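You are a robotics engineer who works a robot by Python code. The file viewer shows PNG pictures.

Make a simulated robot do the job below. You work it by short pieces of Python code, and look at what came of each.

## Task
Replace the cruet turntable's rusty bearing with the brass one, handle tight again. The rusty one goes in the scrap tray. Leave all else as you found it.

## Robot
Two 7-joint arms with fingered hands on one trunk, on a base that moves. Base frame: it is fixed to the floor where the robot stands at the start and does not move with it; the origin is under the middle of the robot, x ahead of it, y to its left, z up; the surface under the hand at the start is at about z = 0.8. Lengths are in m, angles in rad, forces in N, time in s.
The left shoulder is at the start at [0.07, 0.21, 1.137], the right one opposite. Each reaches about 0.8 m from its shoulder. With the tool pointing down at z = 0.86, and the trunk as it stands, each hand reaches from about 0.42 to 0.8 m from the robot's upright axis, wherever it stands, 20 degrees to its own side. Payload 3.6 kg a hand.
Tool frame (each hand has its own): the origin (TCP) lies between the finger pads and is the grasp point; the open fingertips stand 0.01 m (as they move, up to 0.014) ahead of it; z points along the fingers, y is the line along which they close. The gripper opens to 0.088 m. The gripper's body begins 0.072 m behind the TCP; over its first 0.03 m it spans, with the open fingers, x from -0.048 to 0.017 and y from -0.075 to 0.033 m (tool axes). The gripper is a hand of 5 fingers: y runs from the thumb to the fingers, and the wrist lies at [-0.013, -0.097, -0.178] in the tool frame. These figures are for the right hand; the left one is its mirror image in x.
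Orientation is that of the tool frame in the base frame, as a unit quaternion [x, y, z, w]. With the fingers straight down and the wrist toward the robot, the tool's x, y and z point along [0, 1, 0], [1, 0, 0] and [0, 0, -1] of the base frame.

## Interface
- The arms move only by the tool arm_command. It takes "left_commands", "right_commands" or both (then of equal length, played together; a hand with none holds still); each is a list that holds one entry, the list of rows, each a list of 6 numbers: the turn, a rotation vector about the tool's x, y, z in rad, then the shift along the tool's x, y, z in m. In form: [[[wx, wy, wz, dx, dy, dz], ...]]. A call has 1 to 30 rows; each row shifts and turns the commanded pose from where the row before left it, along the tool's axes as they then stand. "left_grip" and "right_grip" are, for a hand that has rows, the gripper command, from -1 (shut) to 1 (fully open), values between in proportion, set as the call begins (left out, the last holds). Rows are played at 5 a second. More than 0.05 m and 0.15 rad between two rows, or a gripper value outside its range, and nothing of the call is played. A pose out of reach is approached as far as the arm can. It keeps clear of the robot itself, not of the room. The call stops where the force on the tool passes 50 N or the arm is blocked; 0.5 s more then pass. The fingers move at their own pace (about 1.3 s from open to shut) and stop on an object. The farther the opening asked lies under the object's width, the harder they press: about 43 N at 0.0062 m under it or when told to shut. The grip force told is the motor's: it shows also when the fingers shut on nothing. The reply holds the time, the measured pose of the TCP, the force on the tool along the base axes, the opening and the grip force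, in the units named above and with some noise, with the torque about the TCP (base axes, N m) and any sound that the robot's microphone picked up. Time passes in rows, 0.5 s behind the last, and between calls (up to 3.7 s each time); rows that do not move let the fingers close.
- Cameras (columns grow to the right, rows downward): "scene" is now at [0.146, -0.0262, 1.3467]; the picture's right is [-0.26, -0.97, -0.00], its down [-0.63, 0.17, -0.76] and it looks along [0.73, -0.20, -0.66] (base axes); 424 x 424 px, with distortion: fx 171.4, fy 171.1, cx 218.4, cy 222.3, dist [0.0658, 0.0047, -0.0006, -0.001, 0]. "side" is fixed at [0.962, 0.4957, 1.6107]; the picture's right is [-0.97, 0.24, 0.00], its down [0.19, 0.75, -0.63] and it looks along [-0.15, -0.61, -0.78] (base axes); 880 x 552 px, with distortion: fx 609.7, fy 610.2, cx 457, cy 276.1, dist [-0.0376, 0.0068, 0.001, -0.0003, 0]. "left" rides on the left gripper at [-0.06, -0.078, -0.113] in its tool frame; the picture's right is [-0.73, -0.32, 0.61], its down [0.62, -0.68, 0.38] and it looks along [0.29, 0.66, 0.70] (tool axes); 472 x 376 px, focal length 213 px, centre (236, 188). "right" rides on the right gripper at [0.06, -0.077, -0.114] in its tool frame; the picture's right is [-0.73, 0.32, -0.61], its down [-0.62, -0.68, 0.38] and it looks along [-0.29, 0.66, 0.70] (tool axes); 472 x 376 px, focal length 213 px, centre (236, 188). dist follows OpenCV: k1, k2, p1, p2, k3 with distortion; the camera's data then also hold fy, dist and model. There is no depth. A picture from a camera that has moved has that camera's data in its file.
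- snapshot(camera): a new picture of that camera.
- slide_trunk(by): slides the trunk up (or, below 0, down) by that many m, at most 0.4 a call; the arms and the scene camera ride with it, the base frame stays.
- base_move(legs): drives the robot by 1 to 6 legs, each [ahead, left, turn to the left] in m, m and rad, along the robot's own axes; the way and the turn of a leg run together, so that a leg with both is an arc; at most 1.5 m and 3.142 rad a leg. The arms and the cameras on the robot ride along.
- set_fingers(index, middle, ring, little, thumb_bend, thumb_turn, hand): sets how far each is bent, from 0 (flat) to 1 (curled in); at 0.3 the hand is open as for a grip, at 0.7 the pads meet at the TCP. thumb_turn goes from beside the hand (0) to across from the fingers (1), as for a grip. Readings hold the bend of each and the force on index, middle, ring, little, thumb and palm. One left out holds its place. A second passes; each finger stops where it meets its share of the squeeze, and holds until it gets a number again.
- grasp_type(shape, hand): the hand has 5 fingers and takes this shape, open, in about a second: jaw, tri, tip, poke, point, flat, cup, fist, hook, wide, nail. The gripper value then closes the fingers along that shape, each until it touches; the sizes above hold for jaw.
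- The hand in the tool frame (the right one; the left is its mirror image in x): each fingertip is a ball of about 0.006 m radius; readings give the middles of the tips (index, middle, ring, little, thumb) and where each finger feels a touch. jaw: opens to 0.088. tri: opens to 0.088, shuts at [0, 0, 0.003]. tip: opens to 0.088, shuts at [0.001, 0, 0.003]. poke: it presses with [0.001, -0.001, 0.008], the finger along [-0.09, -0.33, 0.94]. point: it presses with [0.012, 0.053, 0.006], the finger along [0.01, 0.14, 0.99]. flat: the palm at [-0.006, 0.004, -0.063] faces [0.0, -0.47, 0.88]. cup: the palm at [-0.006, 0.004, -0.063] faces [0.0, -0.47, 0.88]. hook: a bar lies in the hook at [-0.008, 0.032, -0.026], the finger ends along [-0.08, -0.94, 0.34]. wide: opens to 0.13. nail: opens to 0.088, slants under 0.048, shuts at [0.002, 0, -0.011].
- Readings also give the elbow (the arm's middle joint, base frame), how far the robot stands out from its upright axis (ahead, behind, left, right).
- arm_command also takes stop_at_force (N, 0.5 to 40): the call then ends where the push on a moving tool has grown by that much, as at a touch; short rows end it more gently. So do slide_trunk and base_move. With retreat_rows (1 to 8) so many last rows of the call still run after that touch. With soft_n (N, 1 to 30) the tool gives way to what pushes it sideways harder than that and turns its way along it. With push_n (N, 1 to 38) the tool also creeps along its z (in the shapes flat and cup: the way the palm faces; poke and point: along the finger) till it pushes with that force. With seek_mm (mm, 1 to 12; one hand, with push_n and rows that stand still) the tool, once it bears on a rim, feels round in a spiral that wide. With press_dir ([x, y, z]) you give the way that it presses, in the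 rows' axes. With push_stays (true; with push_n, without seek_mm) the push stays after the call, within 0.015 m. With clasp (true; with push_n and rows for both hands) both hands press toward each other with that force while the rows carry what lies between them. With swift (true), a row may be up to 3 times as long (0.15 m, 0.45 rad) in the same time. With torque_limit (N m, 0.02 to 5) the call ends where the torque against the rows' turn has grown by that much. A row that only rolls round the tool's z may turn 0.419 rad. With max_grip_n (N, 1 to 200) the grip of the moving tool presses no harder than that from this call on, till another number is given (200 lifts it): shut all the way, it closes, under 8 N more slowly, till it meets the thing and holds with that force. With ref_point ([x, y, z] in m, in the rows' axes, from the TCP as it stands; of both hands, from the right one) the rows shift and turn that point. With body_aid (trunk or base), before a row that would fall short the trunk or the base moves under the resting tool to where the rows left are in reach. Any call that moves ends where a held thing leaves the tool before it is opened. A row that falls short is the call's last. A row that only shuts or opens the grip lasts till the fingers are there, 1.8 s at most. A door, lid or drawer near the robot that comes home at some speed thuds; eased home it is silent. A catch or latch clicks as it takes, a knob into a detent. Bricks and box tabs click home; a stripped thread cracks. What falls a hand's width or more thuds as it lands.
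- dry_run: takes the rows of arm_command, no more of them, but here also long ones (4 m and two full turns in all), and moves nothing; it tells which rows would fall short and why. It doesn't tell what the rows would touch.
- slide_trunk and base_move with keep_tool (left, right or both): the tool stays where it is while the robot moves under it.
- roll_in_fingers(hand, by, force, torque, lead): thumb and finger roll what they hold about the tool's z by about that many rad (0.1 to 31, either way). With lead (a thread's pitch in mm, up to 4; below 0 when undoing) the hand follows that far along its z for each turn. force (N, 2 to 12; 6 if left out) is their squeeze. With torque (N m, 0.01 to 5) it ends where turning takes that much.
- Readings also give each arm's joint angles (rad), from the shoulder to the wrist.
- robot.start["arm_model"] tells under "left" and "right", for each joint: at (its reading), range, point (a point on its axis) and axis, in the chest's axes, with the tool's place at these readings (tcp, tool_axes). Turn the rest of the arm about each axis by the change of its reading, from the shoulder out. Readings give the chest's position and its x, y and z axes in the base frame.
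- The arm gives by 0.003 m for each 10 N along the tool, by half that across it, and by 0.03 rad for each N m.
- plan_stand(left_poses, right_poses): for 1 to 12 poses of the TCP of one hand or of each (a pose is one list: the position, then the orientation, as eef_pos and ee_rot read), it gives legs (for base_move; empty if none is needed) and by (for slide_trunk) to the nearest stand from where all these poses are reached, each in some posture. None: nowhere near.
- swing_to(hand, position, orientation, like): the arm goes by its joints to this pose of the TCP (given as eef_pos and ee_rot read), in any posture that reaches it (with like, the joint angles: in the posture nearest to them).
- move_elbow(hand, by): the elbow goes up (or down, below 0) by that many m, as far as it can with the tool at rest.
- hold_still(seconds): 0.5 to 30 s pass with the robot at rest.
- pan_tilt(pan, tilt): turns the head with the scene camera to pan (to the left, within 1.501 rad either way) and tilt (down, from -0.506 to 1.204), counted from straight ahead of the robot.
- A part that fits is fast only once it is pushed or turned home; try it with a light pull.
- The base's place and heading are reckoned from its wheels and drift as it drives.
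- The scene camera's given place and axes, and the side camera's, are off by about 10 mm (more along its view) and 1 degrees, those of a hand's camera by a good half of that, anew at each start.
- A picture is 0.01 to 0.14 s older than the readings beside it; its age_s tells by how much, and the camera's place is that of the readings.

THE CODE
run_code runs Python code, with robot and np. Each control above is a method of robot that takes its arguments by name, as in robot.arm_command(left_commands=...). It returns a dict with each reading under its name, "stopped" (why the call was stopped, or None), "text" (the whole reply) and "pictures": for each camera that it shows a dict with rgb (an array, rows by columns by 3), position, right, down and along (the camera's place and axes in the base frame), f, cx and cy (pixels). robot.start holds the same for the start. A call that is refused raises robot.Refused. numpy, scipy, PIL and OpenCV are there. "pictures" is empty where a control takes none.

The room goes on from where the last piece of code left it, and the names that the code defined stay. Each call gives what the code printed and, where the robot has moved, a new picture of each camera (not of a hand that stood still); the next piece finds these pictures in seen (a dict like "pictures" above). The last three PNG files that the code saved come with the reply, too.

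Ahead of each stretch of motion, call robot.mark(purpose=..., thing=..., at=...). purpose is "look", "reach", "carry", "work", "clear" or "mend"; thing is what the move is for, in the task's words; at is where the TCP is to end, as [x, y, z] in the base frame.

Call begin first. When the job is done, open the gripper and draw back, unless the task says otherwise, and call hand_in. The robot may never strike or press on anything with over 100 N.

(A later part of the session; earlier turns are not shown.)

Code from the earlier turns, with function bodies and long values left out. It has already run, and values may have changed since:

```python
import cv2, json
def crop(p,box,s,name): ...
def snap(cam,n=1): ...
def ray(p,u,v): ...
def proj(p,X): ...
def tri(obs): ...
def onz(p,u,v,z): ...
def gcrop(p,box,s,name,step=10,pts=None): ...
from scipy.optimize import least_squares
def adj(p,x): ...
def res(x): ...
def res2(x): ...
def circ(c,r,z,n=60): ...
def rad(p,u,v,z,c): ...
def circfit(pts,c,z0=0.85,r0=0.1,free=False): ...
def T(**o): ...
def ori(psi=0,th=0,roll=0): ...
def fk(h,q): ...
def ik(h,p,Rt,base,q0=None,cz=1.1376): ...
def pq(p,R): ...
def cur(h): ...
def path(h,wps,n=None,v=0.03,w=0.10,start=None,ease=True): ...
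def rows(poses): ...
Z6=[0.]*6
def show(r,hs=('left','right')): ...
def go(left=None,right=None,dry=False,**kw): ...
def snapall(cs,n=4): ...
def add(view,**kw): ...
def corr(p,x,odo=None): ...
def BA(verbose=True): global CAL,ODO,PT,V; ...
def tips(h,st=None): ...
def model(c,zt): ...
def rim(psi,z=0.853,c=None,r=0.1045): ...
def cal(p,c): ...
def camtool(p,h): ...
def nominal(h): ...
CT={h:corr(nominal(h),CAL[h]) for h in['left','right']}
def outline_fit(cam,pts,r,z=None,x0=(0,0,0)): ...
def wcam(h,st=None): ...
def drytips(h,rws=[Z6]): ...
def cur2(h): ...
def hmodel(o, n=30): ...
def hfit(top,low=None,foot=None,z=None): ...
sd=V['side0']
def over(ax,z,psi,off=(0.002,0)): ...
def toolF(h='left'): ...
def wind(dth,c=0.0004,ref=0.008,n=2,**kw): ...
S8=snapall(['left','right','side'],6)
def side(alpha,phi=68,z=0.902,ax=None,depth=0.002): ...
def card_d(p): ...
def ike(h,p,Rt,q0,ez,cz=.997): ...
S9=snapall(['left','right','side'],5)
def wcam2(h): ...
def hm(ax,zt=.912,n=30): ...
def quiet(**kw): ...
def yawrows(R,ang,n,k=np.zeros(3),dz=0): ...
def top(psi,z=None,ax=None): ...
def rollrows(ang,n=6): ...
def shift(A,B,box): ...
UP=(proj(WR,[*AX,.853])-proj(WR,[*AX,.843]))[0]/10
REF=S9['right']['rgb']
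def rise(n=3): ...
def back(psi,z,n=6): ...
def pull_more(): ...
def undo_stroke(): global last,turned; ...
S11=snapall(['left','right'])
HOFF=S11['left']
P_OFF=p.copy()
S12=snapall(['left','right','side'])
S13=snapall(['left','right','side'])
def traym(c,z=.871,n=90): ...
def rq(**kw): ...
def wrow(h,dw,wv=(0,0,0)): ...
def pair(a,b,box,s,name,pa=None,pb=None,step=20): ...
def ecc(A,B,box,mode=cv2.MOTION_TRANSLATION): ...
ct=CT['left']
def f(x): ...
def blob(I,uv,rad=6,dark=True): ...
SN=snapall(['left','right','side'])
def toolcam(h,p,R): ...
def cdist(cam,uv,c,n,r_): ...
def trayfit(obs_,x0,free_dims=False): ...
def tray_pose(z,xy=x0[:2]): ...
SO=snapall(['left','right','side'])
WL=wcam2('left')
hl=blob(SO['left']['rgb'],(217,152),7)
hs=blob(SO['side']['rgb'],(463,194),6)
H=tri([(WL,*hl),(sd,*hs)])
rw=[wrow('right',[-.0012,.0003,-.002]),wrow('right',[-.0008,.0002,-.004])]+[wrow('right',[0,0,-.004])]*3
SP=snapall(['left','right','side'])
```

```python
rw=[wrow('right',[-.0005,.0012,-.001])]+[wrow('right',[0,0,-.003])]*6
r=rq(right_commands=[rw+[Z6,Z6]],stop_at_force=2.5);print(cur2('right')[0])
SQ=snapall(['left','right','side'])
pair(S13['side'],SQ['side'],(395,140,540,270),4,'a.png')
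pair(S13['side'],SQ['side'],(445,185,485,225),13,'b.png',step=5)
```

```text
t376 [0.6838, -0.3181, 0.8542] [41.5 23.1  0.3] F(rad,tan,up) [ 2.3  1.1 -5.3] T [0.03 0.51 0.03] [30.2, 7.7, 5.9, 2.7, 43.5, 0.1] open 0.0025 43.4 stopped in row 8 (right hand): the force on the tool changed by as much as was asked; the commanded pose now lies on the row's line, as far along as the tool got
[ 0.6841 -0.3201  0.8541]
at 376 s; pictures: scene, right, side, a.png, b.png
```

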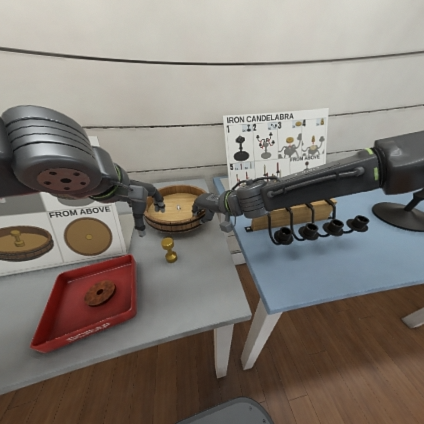

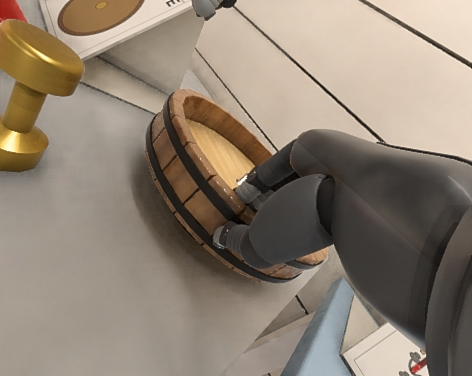

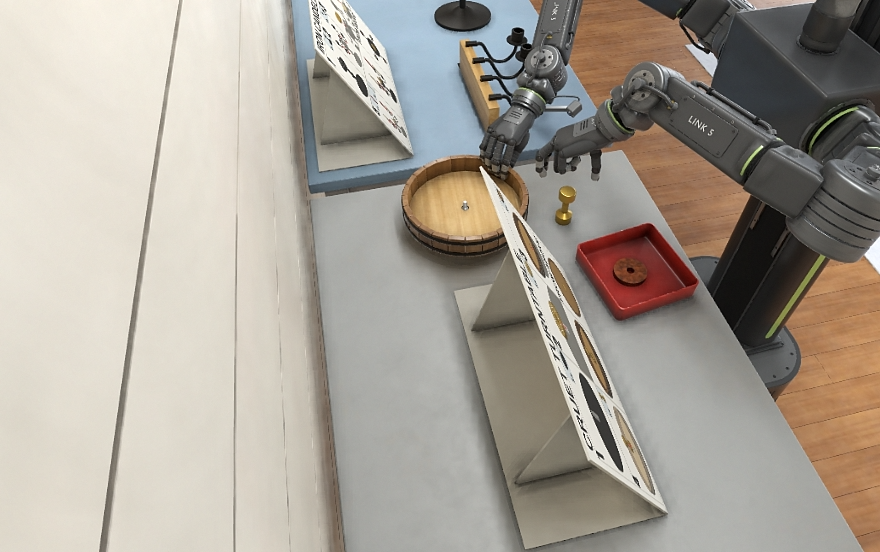

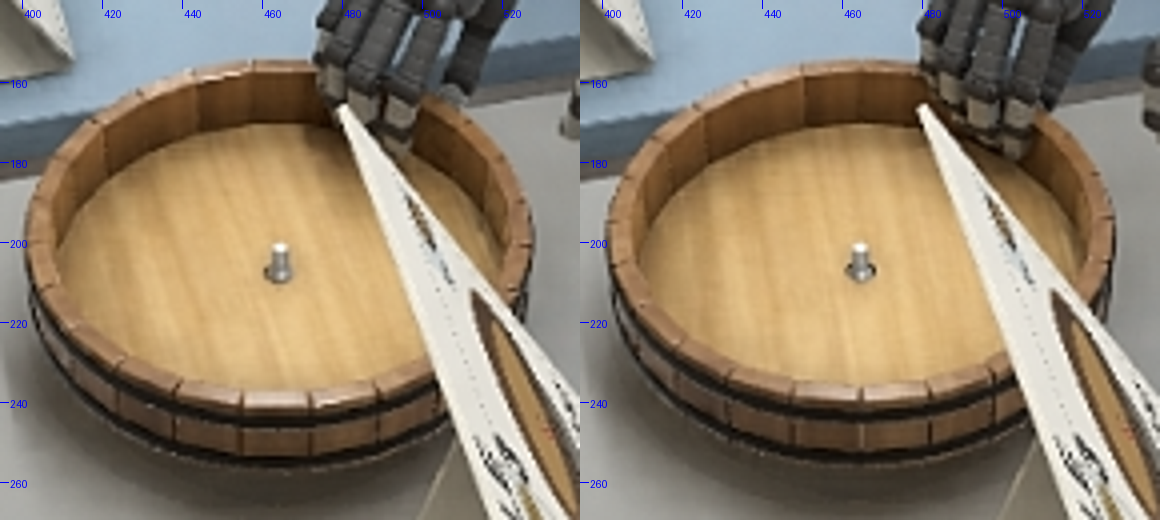

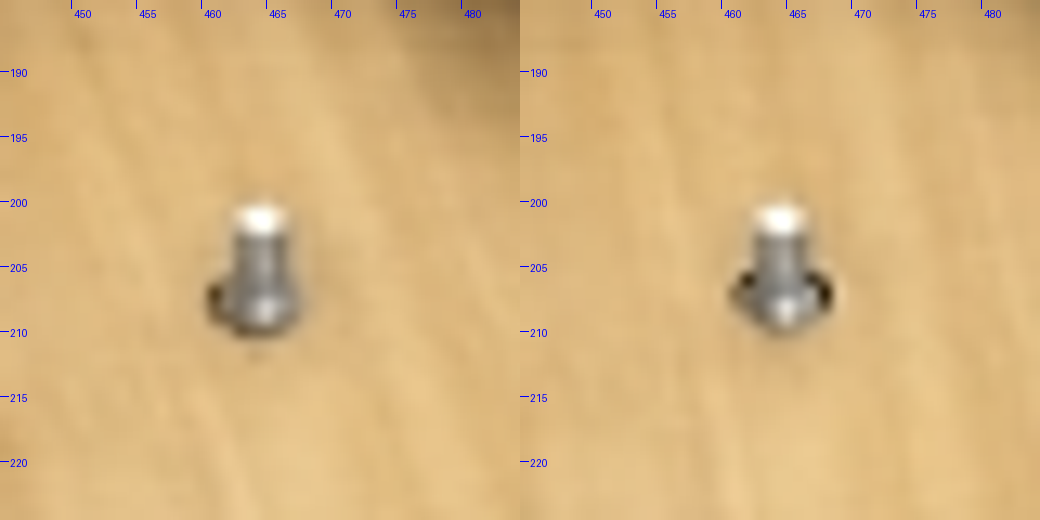

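```python
r=rq(right_commands=[[wrow('right',[.0005,.0006,-.0012])]*2+[Z6,Z6]])
robot.mark(purpose="clear",thing="the wooden tray, back on its bearing",at=[0.6667,-0.3455,0.905])
r=rq(right_commands=[[Z6]],right_grip=-0.1)
if not r['stopped']:
    robot.mark(purpose="reach",thing="the handle",at=[0.5995,-0.2236,0.8642])
    show(robot.grasp_type(shape='tip',hand='left'),['left'])
    pR,RRc=cur2('right')
    pr=path('right',[(pR+[-.002,-.002,.04],RRc),(np.array([0.6668,-0.3455,0.905]),ori(38,20))],n=10,start=(pR,RRc))
    pl=path('left',[(np.array([0.601,-0.222,0.90]),ori(-25)),(np.array([0.5995,-0.2236,0.8642]),ori(-25))],n=10,start=cur2('left'))
    r=go(left=pl,right=pr,dry=True)
    if 'short' not in r['text']: r=go(left=pl,right=pr,left_grip=0.1)
SR=snapall(['left','right','side'])
gcrop(SR['left'],(190,170,320,310),6,'a.png',pts=proj(CT['left'],hmodel(np.array([0,0,-.007]))))
pair(S12['right'],SR['right'],(110,90,280,270),3.5,'b.png')
pair(S13['side'],SR['side'],(395,140,540,270),4,'c.png')
```

```text
t377 [0.6835, -0.319, 0.8522] [41.5 23.2  0.1] F(rad,tan,up) [-0.2  0.6 -2.7] T [0.02 0.37 0.  ] [27.9, 7.5, 5.4, 1.8, 43.2, 0.0] open 0.0025 42.7 
t379 [0.6837, -0.3187, 0.8517] [41.5 23.2  0.1] F(rad,tan,up) [-0.1  0.2 -0.4] T [-0.01 -0.   -0.01] [0.1, 0.1, 0.0, 0.0, 0.0, 0.1] open 0.0395 0.0 
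t 379.7 stopped: None
  left [0.6116, -0.2043, 0.9364] psi,th,roll [-25.    0.4   0. ] F [0.0, 0.2, 0.2] T [0.02, -0.01, -0.01] open 0.0773 grip 0.1 [0.1, 0.0, 0.1, 0.0, 0.0, 0.1]
every row is in reach
left fingertips at the last pose, as now bent (base frame): [[0.644, -0.244, 0.862], [0.6, -0.215, 0.904], [0.603, -0.202, 0.911], [0.606, -0.193, 0.916], [0.554, -0.202, 0.863]]
right fingertips at the last pose, as now bent (base frame): [[0.684, -0.326, 0.911], [0.693, -0.337, 0.911], [0.7, -0.349, 0.914], [0.707, -0.359, 0.924], [0.648, -0.36, 0.893]]
t 384.0 stopped: None
  left [0.5999, -0.2245, 0.8642] psi,th,roll [-25.1  -0.2  -0. ] F [0.1, 0.3, 0.8] T [0.02, 0.03, 0.03] open 0.0462 grip 0.1 [0.0, 0.0, 0.1, 0.0, 0.0, 0.0]
  right [0.6678, -0.3455, 0.907] psi,th,roll [38.2 20.1 -0.1] F [-0.6, 0.1, -0.3] T [0.0, 0.0, 0.01] open 0.0394 grip 0.1 [0.0, 0.0, 0.0, 0.0, 0.1, 0.1]
  * left joints allow a turn about the tool's z of [1.92, -1.92]
  * right joints allow a turn about the tool's z of [1.222, -1.396]
at 384 s; pictures: scene, right, left, side, a.png, b.png, c.png
```

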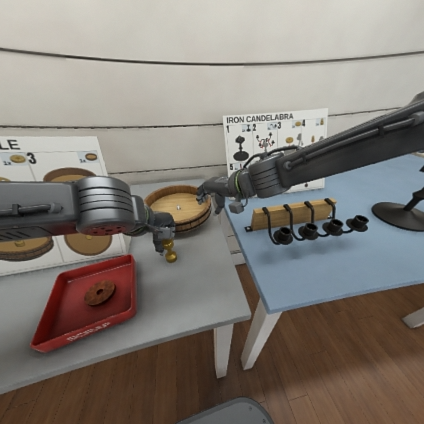

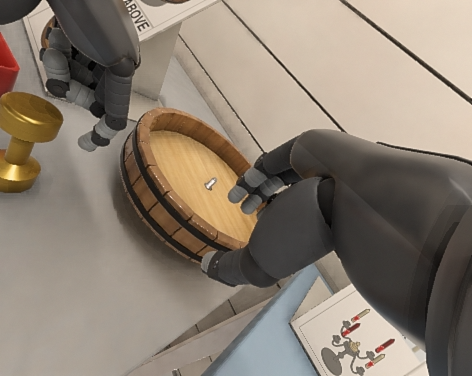

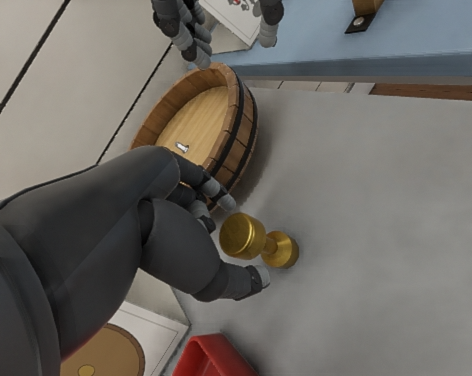

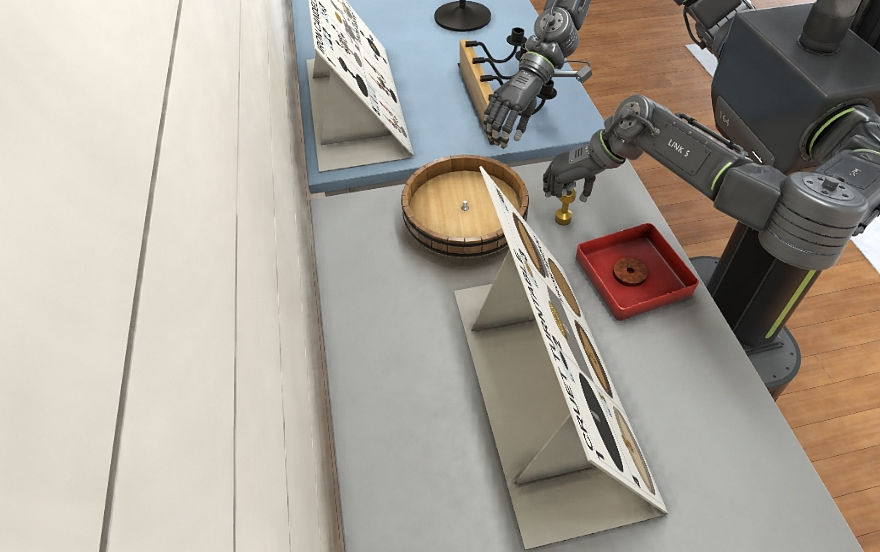

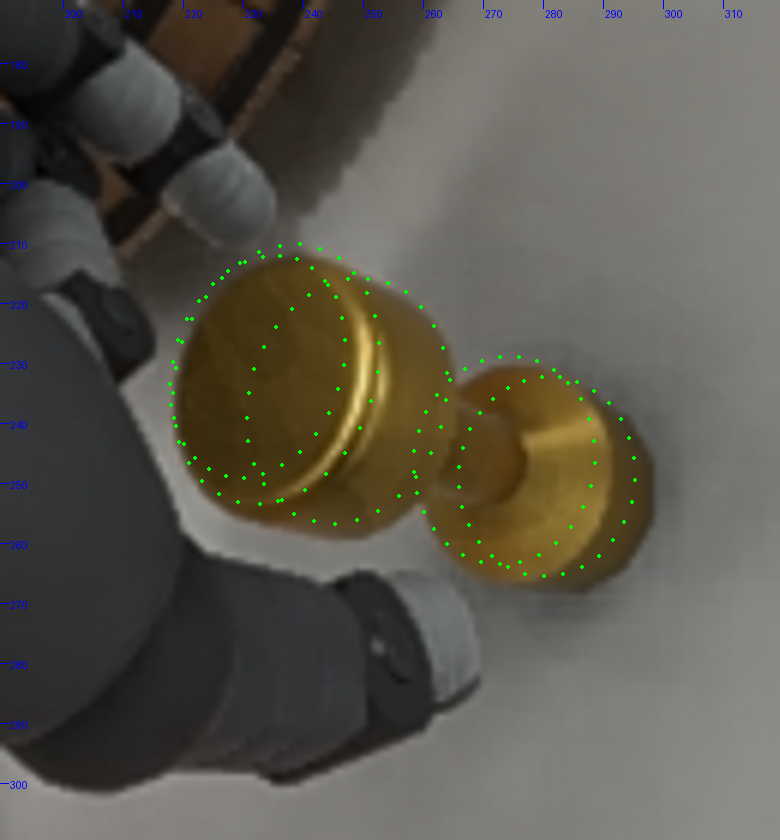

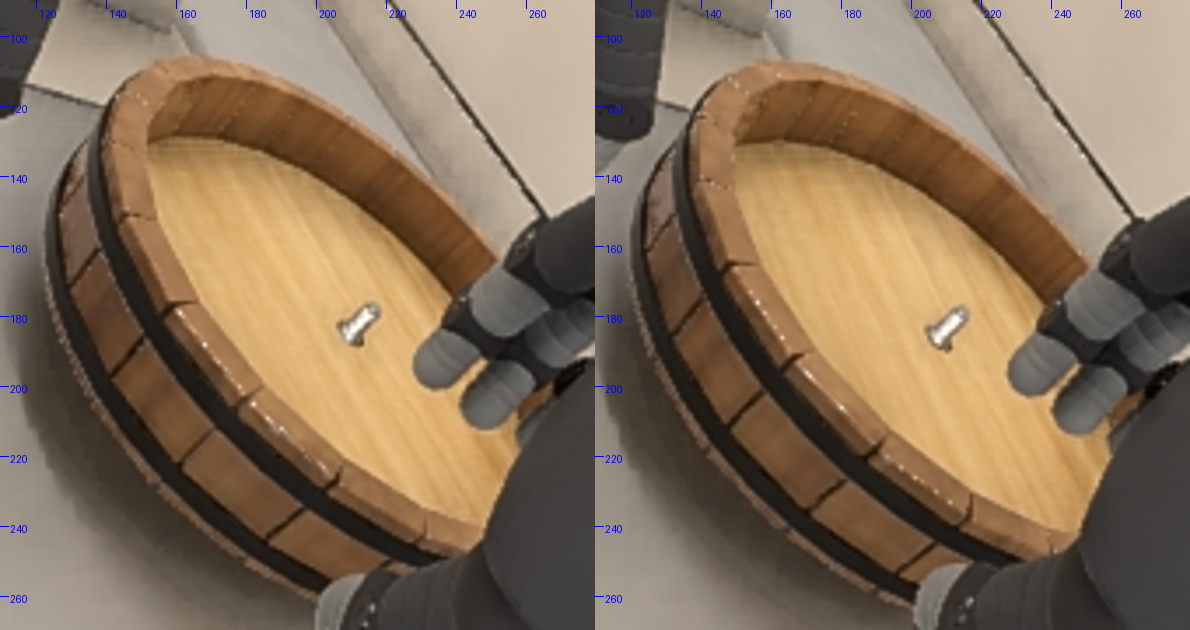

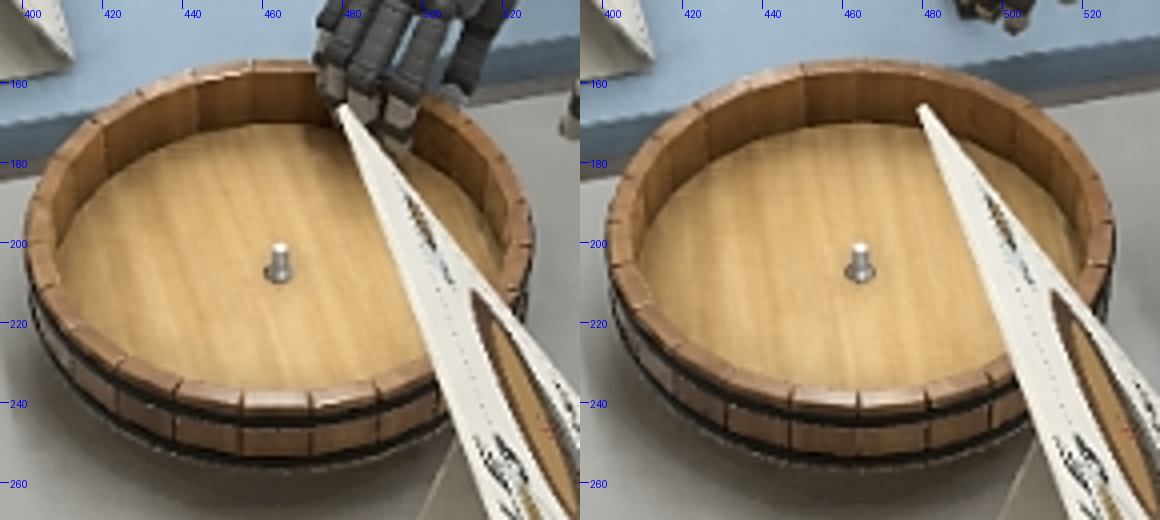

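```python
robot.mark(purpose="carry",thing="the handle, back onto the spindle",at=[0.7743,-0.262,0.91])
r=quiet(left_commands=[[Z6,Z6]],left_grip=-1,max_grip_n=12);print(r.get('left_touch'))
if not r['stopped'] and r['left_opening']>.018:
    p,R=cur2('left')
    pl=path('left',[(p+[0,0,.05],R),(p+[.025,-.004,.088],ori(-20)),(np.array([0.76,-0.259,0.952]),ori(10)),(np.array([0.7745,-0.2620,0.924]),ori(14))],v=.02,start=(p,R));print(len(pl))
    r=go(left=pl,dry=True)
    if 'short' not in r['text']:
        r=quiet(left_commands=[rows(pl)+[Z6]*2]);print(r.get('left_touch'),r.get('left_mean force'),cur2('left')[0])
SS_=snapall(['left','right','side'])
pair(HOFF,SS_['left'],(205,195,310,285),5.7,'a.png',step=10)
pair(SR['right'],SS_['right'],(190,140,250,200),10,'b.png',step=5)
pair(SR['side'],SS_['side'],(445,170,485,220),13,'c.png',step=5)
```

```text
t386 psi -25.1 [0.5999, -0.2246, 0.8641] F [0.1, -0.8, 0.8] T [-0.02, 0.01, -0.03] idx [ 0.  14.7  3.5] th [  0.2 -21.1   1.6] [11.2, 0.1, 11.1] open 0.0235  []
[[0.0, 0.0123, 0.003], None, None, None, [-0.0002, -0.0167, 0.0018]]
18
every row is in reach
left fingertips at the last pose, as now bent (base frame): [[0.789, -0.258, 0.921], [0.77, -0.256, 0.969], [0.763, -0.243, 0.975], [0.76, -0.234, 0.98], [0.754, -0.267, 0.922]]
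t390 psi 14.1 [0.7754, -0.262, 0.9257] F [-0.4, -0.4, -2.0] T [0.03, -0.01, -0.03] idx [ 0.  14.7  3.5] th [  0.9 -20.8   3. ] [10.8, 0.1, 10.9] open 0.0224  []
[[-0.0001, 0.0116, 0.003], None, None, None, [0.0014, -0.0175, 0.0029]] [0.53, -0.11, -2.32] [ 0.7747 -0.2616  0.9241]
at 390 s; pictures: scene, left, side, a.png, b.png, c.png
```

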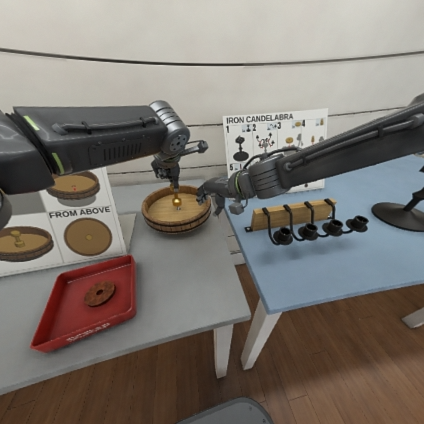

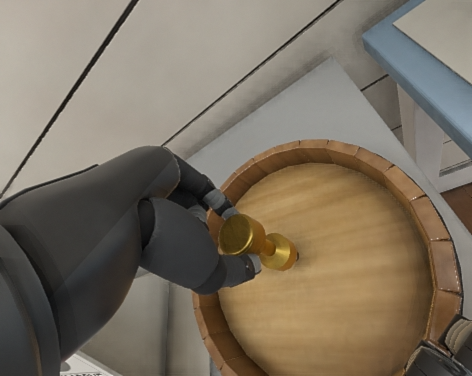

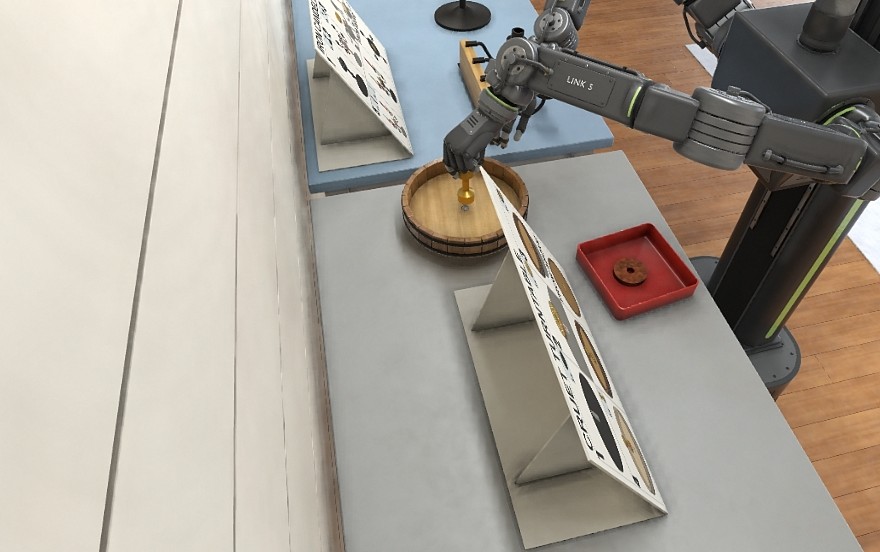

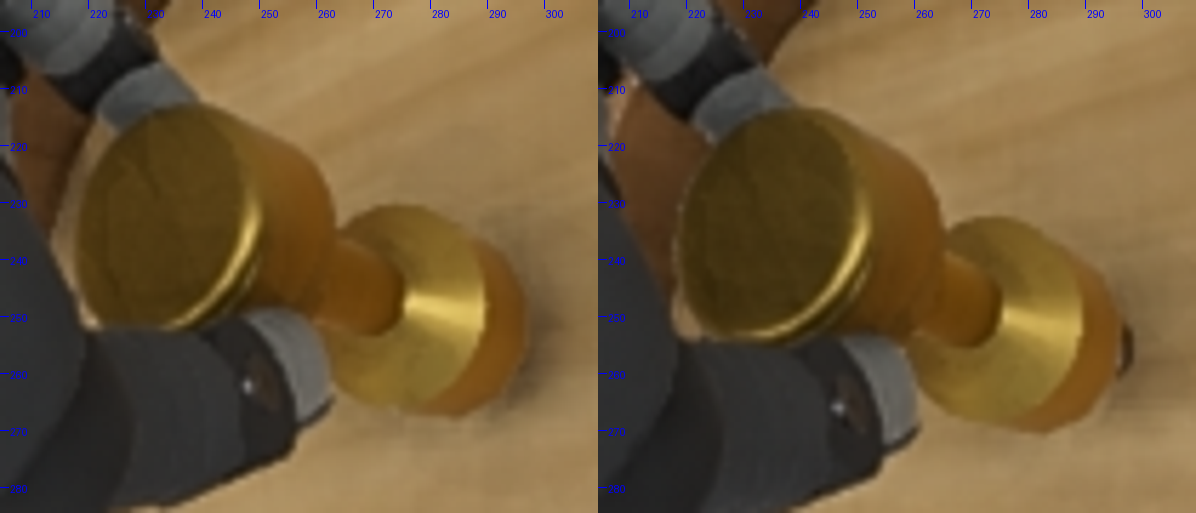

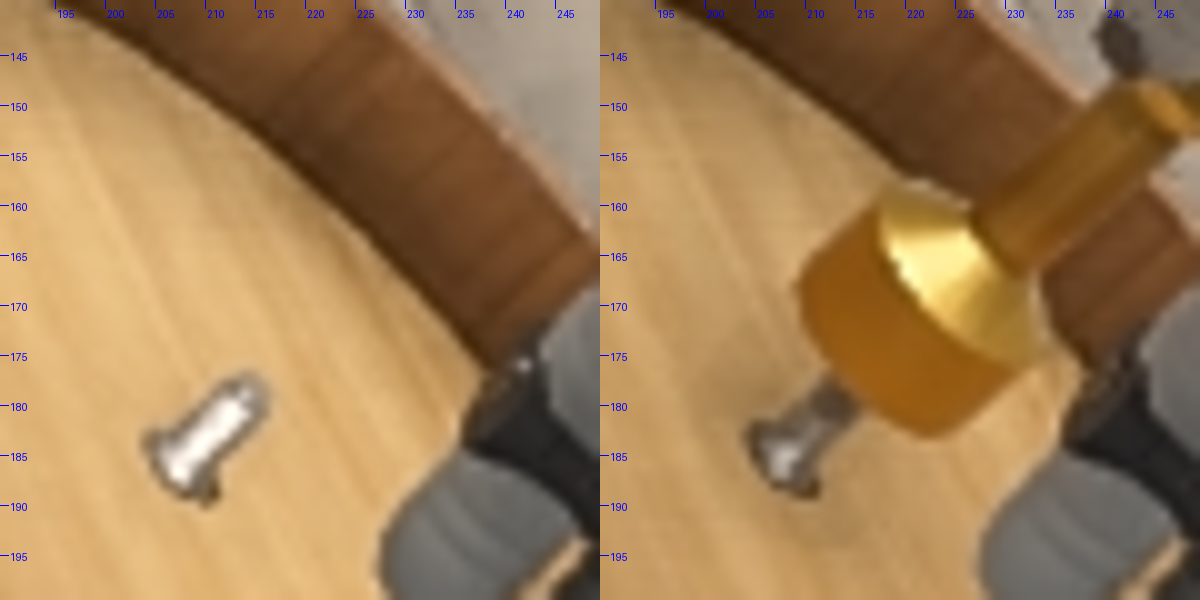

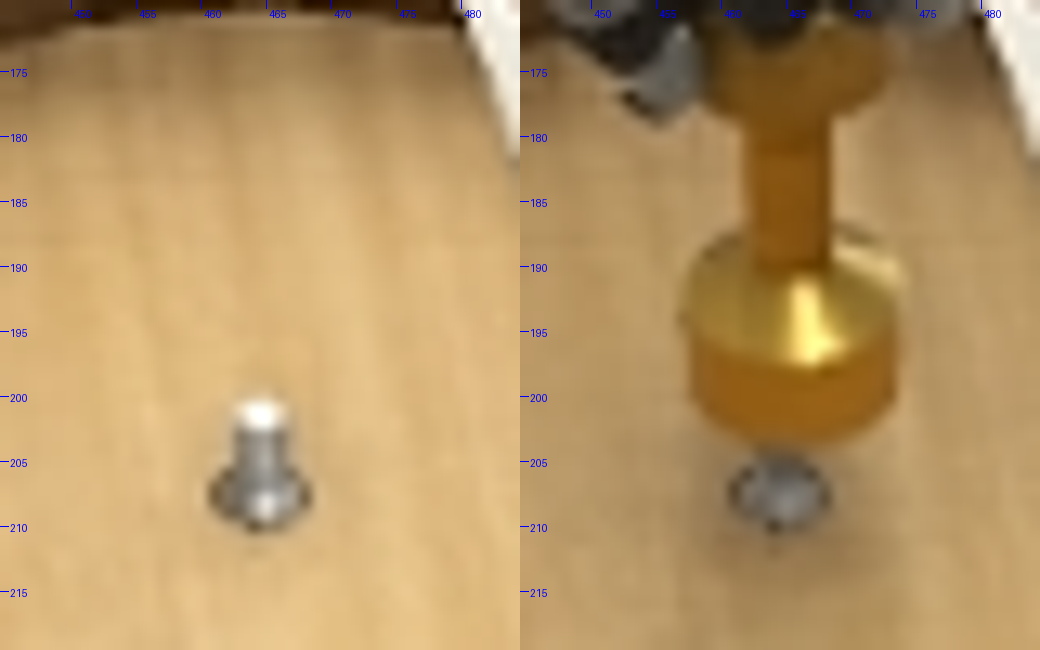

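```python
def shift2(A,B,box,rng=22):
    x0,y0,x1,y1=box
    def ch(I):
        I=I.astype(np.float32);g=I[...,2]/(I[...,0]+1);return cv2.GaussianBlur(g,(0,0),.7)
    a=ch(A)[y0:y1,x0:x1];b=ch(B);W=np.array([[1,0,x0],[0,1,y0]],np.float32)
    m=cv2.matchTemplate(b[y0-rng:y1+rng,x0-rng:x1+rng],a,cv2.TM_CCOEFF_NORMED);j,i=np.unravel_index(m.argmax(),m.shape)
    W[0,2]+=i-rng;W[1,2]+=j-rng
    cc,W=cv2.findTransformECC(a,b,W,cv2.MOTION_TRANSLATION,(3,60,1e-5),None,1);return W[:,2]-[x0,y0],cc
CAMSH=ecc(S12['right']['rgb'],SR['right']['rgb'],(202,172,222,192))[0];print('right cam shift',CAMSH,ecc(S9['right']['rgb'],S12['right']['rgb'],(125,110,185,215)))
dR,c1=shift2(REF,SS_['right']['rgb'],(197,166,226,197));dR=dR-CAMSH
dS,c2=shift2(S8['side']['rgb'],SS_['side']['rgb'],(453,196,476,215));dL,c3=shift2(HOFF['rgb'],SS_['left']['rgb'],(266,228,300,270),10)
print(dR,c1,dS,c2,dL,c3)
WR=wcam2('right');WL=wcam2('left');F0=np.array([0.774,-0.2612,0.849])
def g(x): return np.r_[proj(WR,F0+x)[0]-proj(WR,F0)[0]-dR,(proj(sd,F0+x)[0]-proj(sd,F0)[0]-dS)*2]
s=least_squares(g,np.zeros(3));print('foot offset',s.x,s.fun)
a=onz(ct,280,250,.056);b=onz(ct,*(np.array([280,250])+dL),.056);print('left cam',cur('left')[1]@(b-a)+cur2('left')[0]-P_OFF)
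```

```text
right cam shift [-1.88  1.33] (array([ 0.06, -0.58]), 0.958)
[  9.9578 -11.7098] 0.8790818639775878 [ 1.2789 -9.1017] 0.9807176431328917 [-0.553   2.4562] 0.9845477690854962
foot offset [-0.002   0.0013  0.0229] [-0.0638 -0.0139 -0.0322 -0.0307]
left cam [-0.0019  0.0018  0.0111]
at 390 s; pictures: scene, side
```

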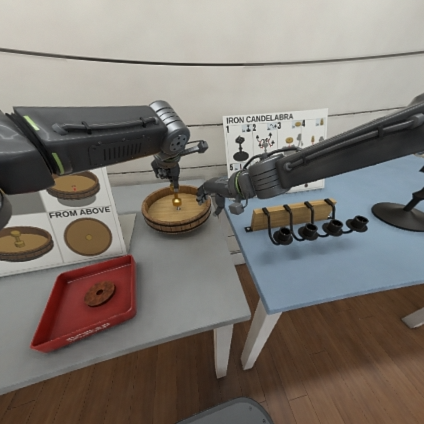

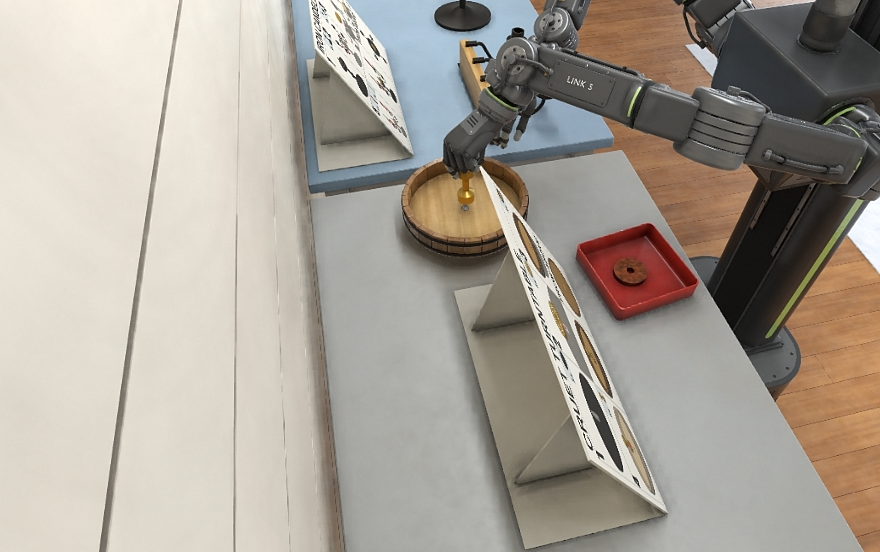

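```python
rw=[wrow('left',[.0012,-.0009,-.001]),wrow('left',[.0008,-.0006,-.002])]+[wrow('left',[0,0,-.002])]*8
r=quiet(left_commands=[rw+[Z6,Z6]],stop_at_force=3);print(cur2('left')[0],r.get('left_mean force'))
def footpos():
    I=snapall(['right','side'],3)
    dR,c1=shift2(REF,I['right']['rgb'],(197,166,226,197));dR=dR-CAMSH
    dS,c2=shift2(S8['side']['rgb'],I['side']['rgb'],(453,196,476,215))
    s=least_squares(lambda x: np.r_[proj(WR,F0+x)[0]-proj(WR,F0)[0]-dR,(proj(sd,F0+x)[0]-proj(sd,F0)[0]-dS)*2],np.zeros(3))
    return s.x*1000,float(dR@UP/(UP@UP)),I
x,h,I=footpos();print(x,h)
pair(S11['right'],I['right'],(190,140,260,200),8.5,'b.png',step=5)
```

```text
t392 psi 14.1 [0.7772, -0.2636, 0.9179] F [0.8, -0.8, -0.6] T [-0.02, -0.03, -0.03] idx [ 0.  14.7  3.5] th [  0.4 -21.4   2.9] [11.6, 0.0, 11.6] open 0.0228 stopped in row 6 (left hand): the force on the tool changed by as much as was asked; the commanded pose now lies on the row's line, as far along as the tool got []
[ 0.7768 -0.2633  0.9173] None
[ 0.8251 -2.3702 15.931 ] 16.24739912961006
at 392 s; pictures: scene, left, side, b.png
```

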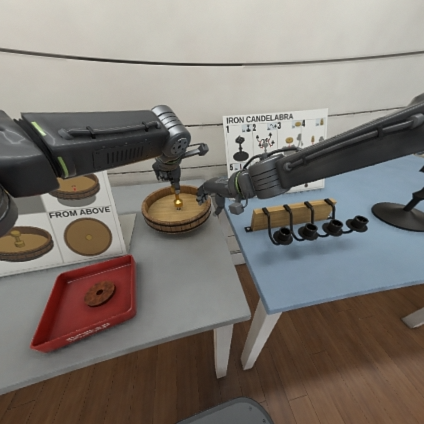

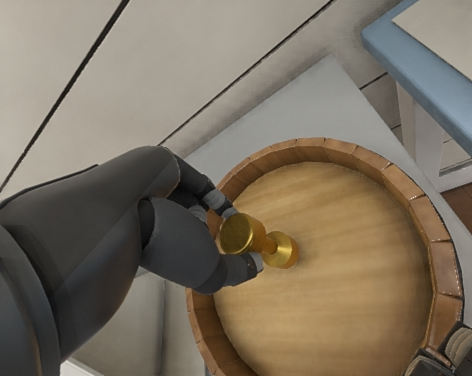

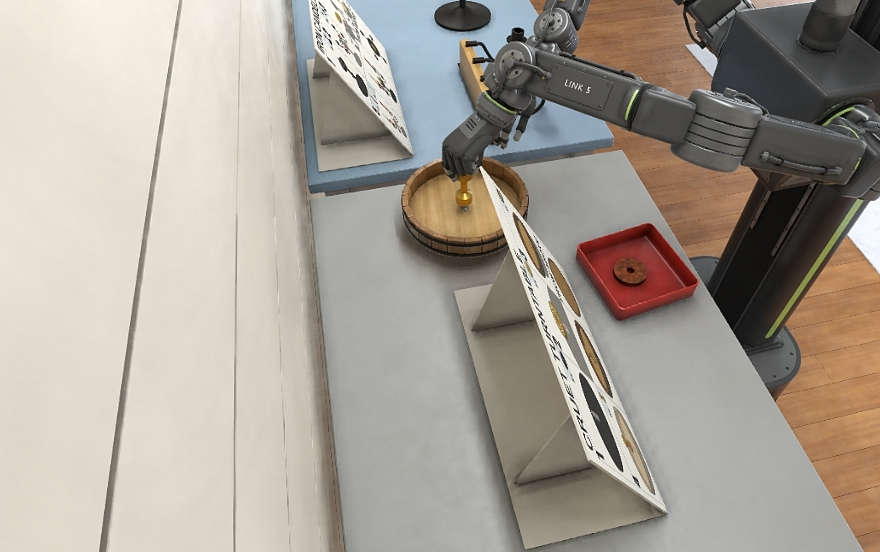

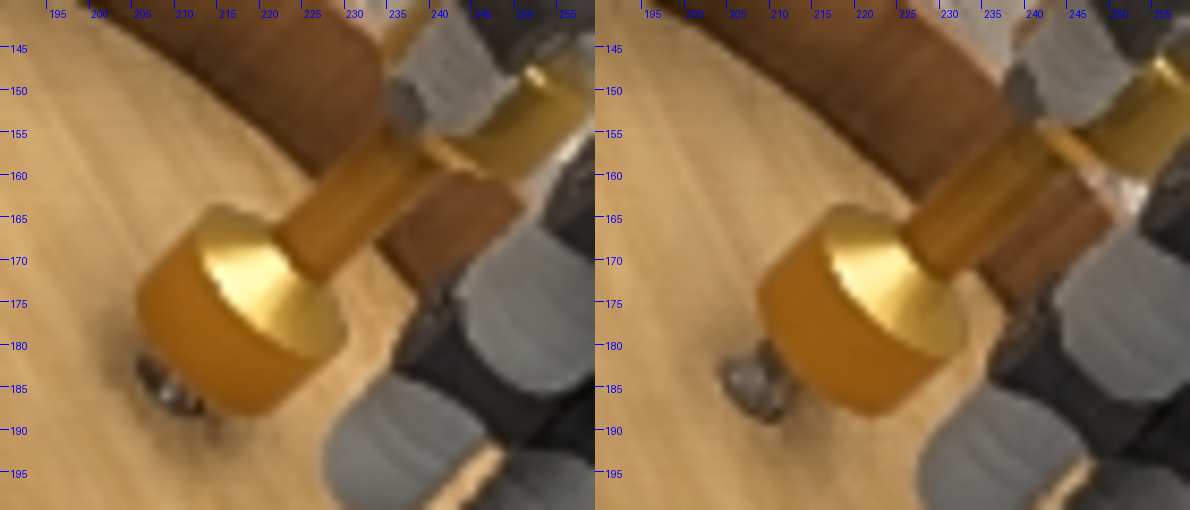

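```python
robot.mark(purpose="work",thing="fit the handle over the spindle's threaded tip",at=[0.776,-0.261,0.908])
r=quiet(left_commands=[[wrow('left',[0,0,.0015]),wrow('left',[-.0008,.0022,0]),Z6,Z6]]);print(cur2('left')[0],r.get('left_mean force'))
x,h,I=footpos();print(x,h)
Lp=snapall(['left'])['left'];print(shift2(HOFF['rgb'],Lp['rgb'],(266,228,300,270),10),shift2(HOFF['rgb'],Lp['rgb'],(232,210,266,245),10))
pair(S11['right'],I['right'],(190,140,260,200),8.5,'b.png',step=5)
```

```text
t393 psi 14.1 [0.7745, -0.2617, 0.9191] F [0.0, 0.0, -3.0] T [0.02, -0.01, 0.01] idx [ 0.  14.7  3.5] th [  0.4 -21.4   2.9] [11.6, 0.0, 11.5] open 0.0227  []
[ 0.7758 -0.2613  0.9191] [-0.15, 0.01, -1.93]
[-1.1253  0.1633 16.3615] 16.369681683262748
(array([0.5491, 1.5791]), 0.9916501988948294) (array([ 2.3979, -0.0032]), 0.9759984935905294)
at 393 s; pictures: scene, side, b.png
```

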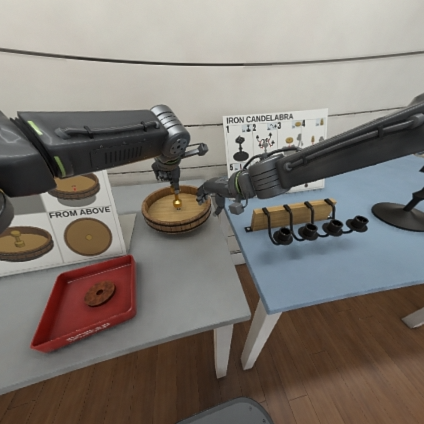

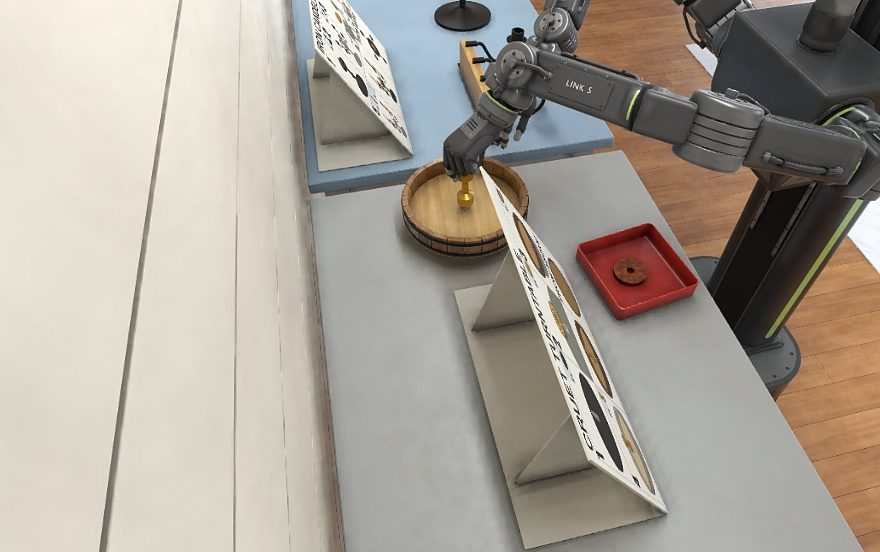

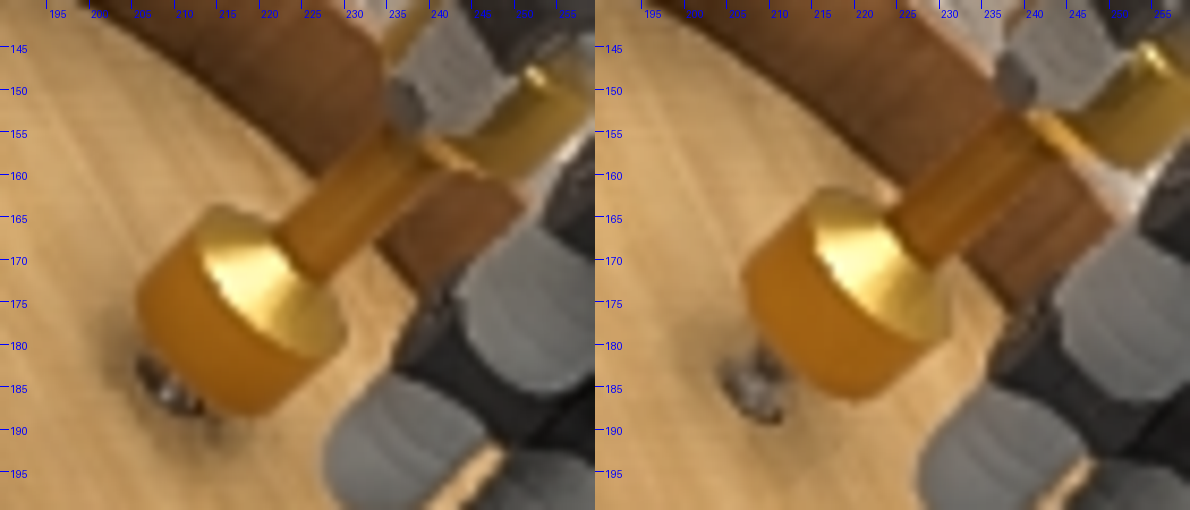

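```python
rw=[wrow('left',[.0008,-.0001,0]),Z6]+[wrow('left',[0,0,-.002])]*7
r=quiet(left_commands=[rw+[Z6,Z6]],stop_at_force=3.5);print(cur2('left')[0],r.get('left_mean force'))
x,h,I=footpos();print(x,h)
pair(S11['right'],I['right'],(190,140,260,200),8.5,'b.png',step=5)
```

```text
t395 psi 14.1 [0.7776, -0.26, 0.9096] F [-1.3, 1.7, -2.6] T [-0.01, -0.03, -0.01] idx [ 0.  14.7  3.5] th [  1.2 -20.7   3.1] [10.8, 0.0, 11.8] open 0.0226 stopped in row 9 (left hand): the force on the tool changed by as much as was asked; the commanded pose now lies on the row's line, as far along as the tool got []
[ 0.7767 -0.2613  0.9102] None
[-0.087   1.2747  6.0925] 6.7760362939274685
at 395 s; pictures: scene, left, side, b.png
```

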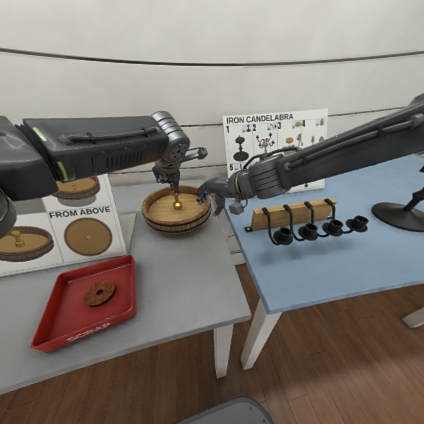

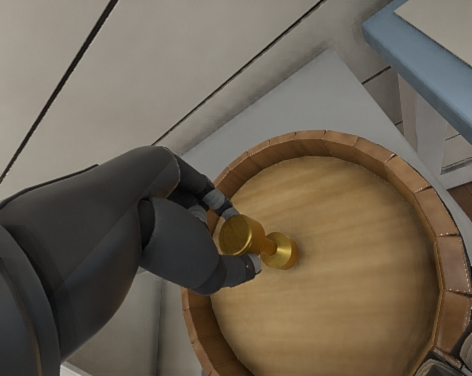

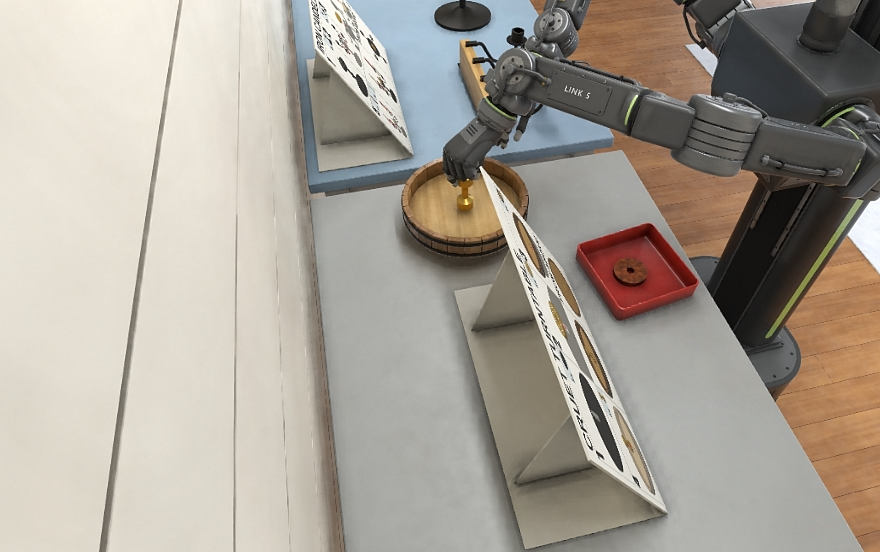

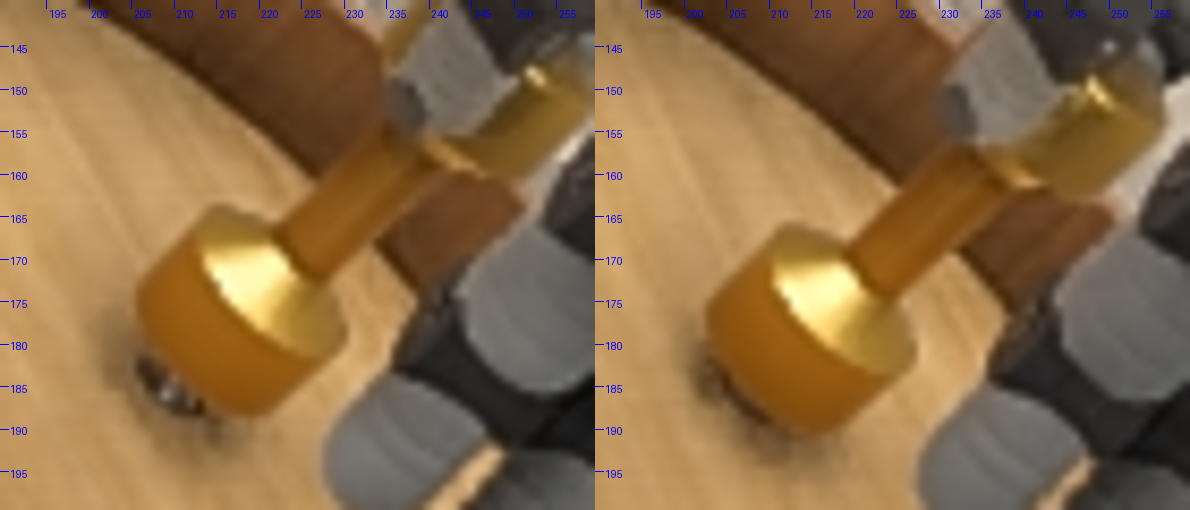

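```python
robot.mark(purpose="work",thing="screw the handle on",at=[0.7743,-0.262,0.905])
R=cur('left')[1];k=np.array([0.0005,-0.0022,0])
u=np.arange(11)/10;u=0.6*u+0.4*(3*u**2-2*u**3)
rw=[wrow('left',[-.0004,.0003,-.0025])]+[yawrows(R,-np.radians(68)*d,1,k=k,dz=-.0003*d)[0] for d in np.diff(u)]
r=quiet(left_commands=[rw+[Z6,Z6]],torque_limit=0.2);print(r.get('left_mean force'))
x,h,I=footpos();print(x,h)
if not r['stopped']:
    r=quiet(left_commands=[[[0,0,0,0,0,-.0025]]*2+[Z6,Z6]]);print(r.get('left_mean force'),cur2('left')[0])
    x,h,I=footpos();print(x,h)
```

```text
t398 psi -54.3 [0.7748, -0.2617, 0.9089] F [2.6, 1.3, 2.2] T [0.01, 0.01, 0.01] idx [-0.3 16.   3.2] th [ -0.1 -20.1   2.5] [12.0, 0.1, 11.3] open 0.0231  []
[1.55, 0.85, 2.57]
[-0.0051  0.8037  5.3341] 6.1029763794033105
t399 psi -54.1 [0.7761, -0.2631, 0.9098] F [1.7, 2.1, -7.4] T [-0.02, -0.06, 0.0] idx [-0.3 16.   3.2] th [  0.  -21.1   2.4] [10.0, 0.1, 11.1] open 0.0227  []
[0.93, 2.2, -6.45] [ 0.7743 -0.2634  0.9131]
[-0.0212  0.7944  5.4562] 6.252218202562583
at 399 s; pictures: scene, left, side
```

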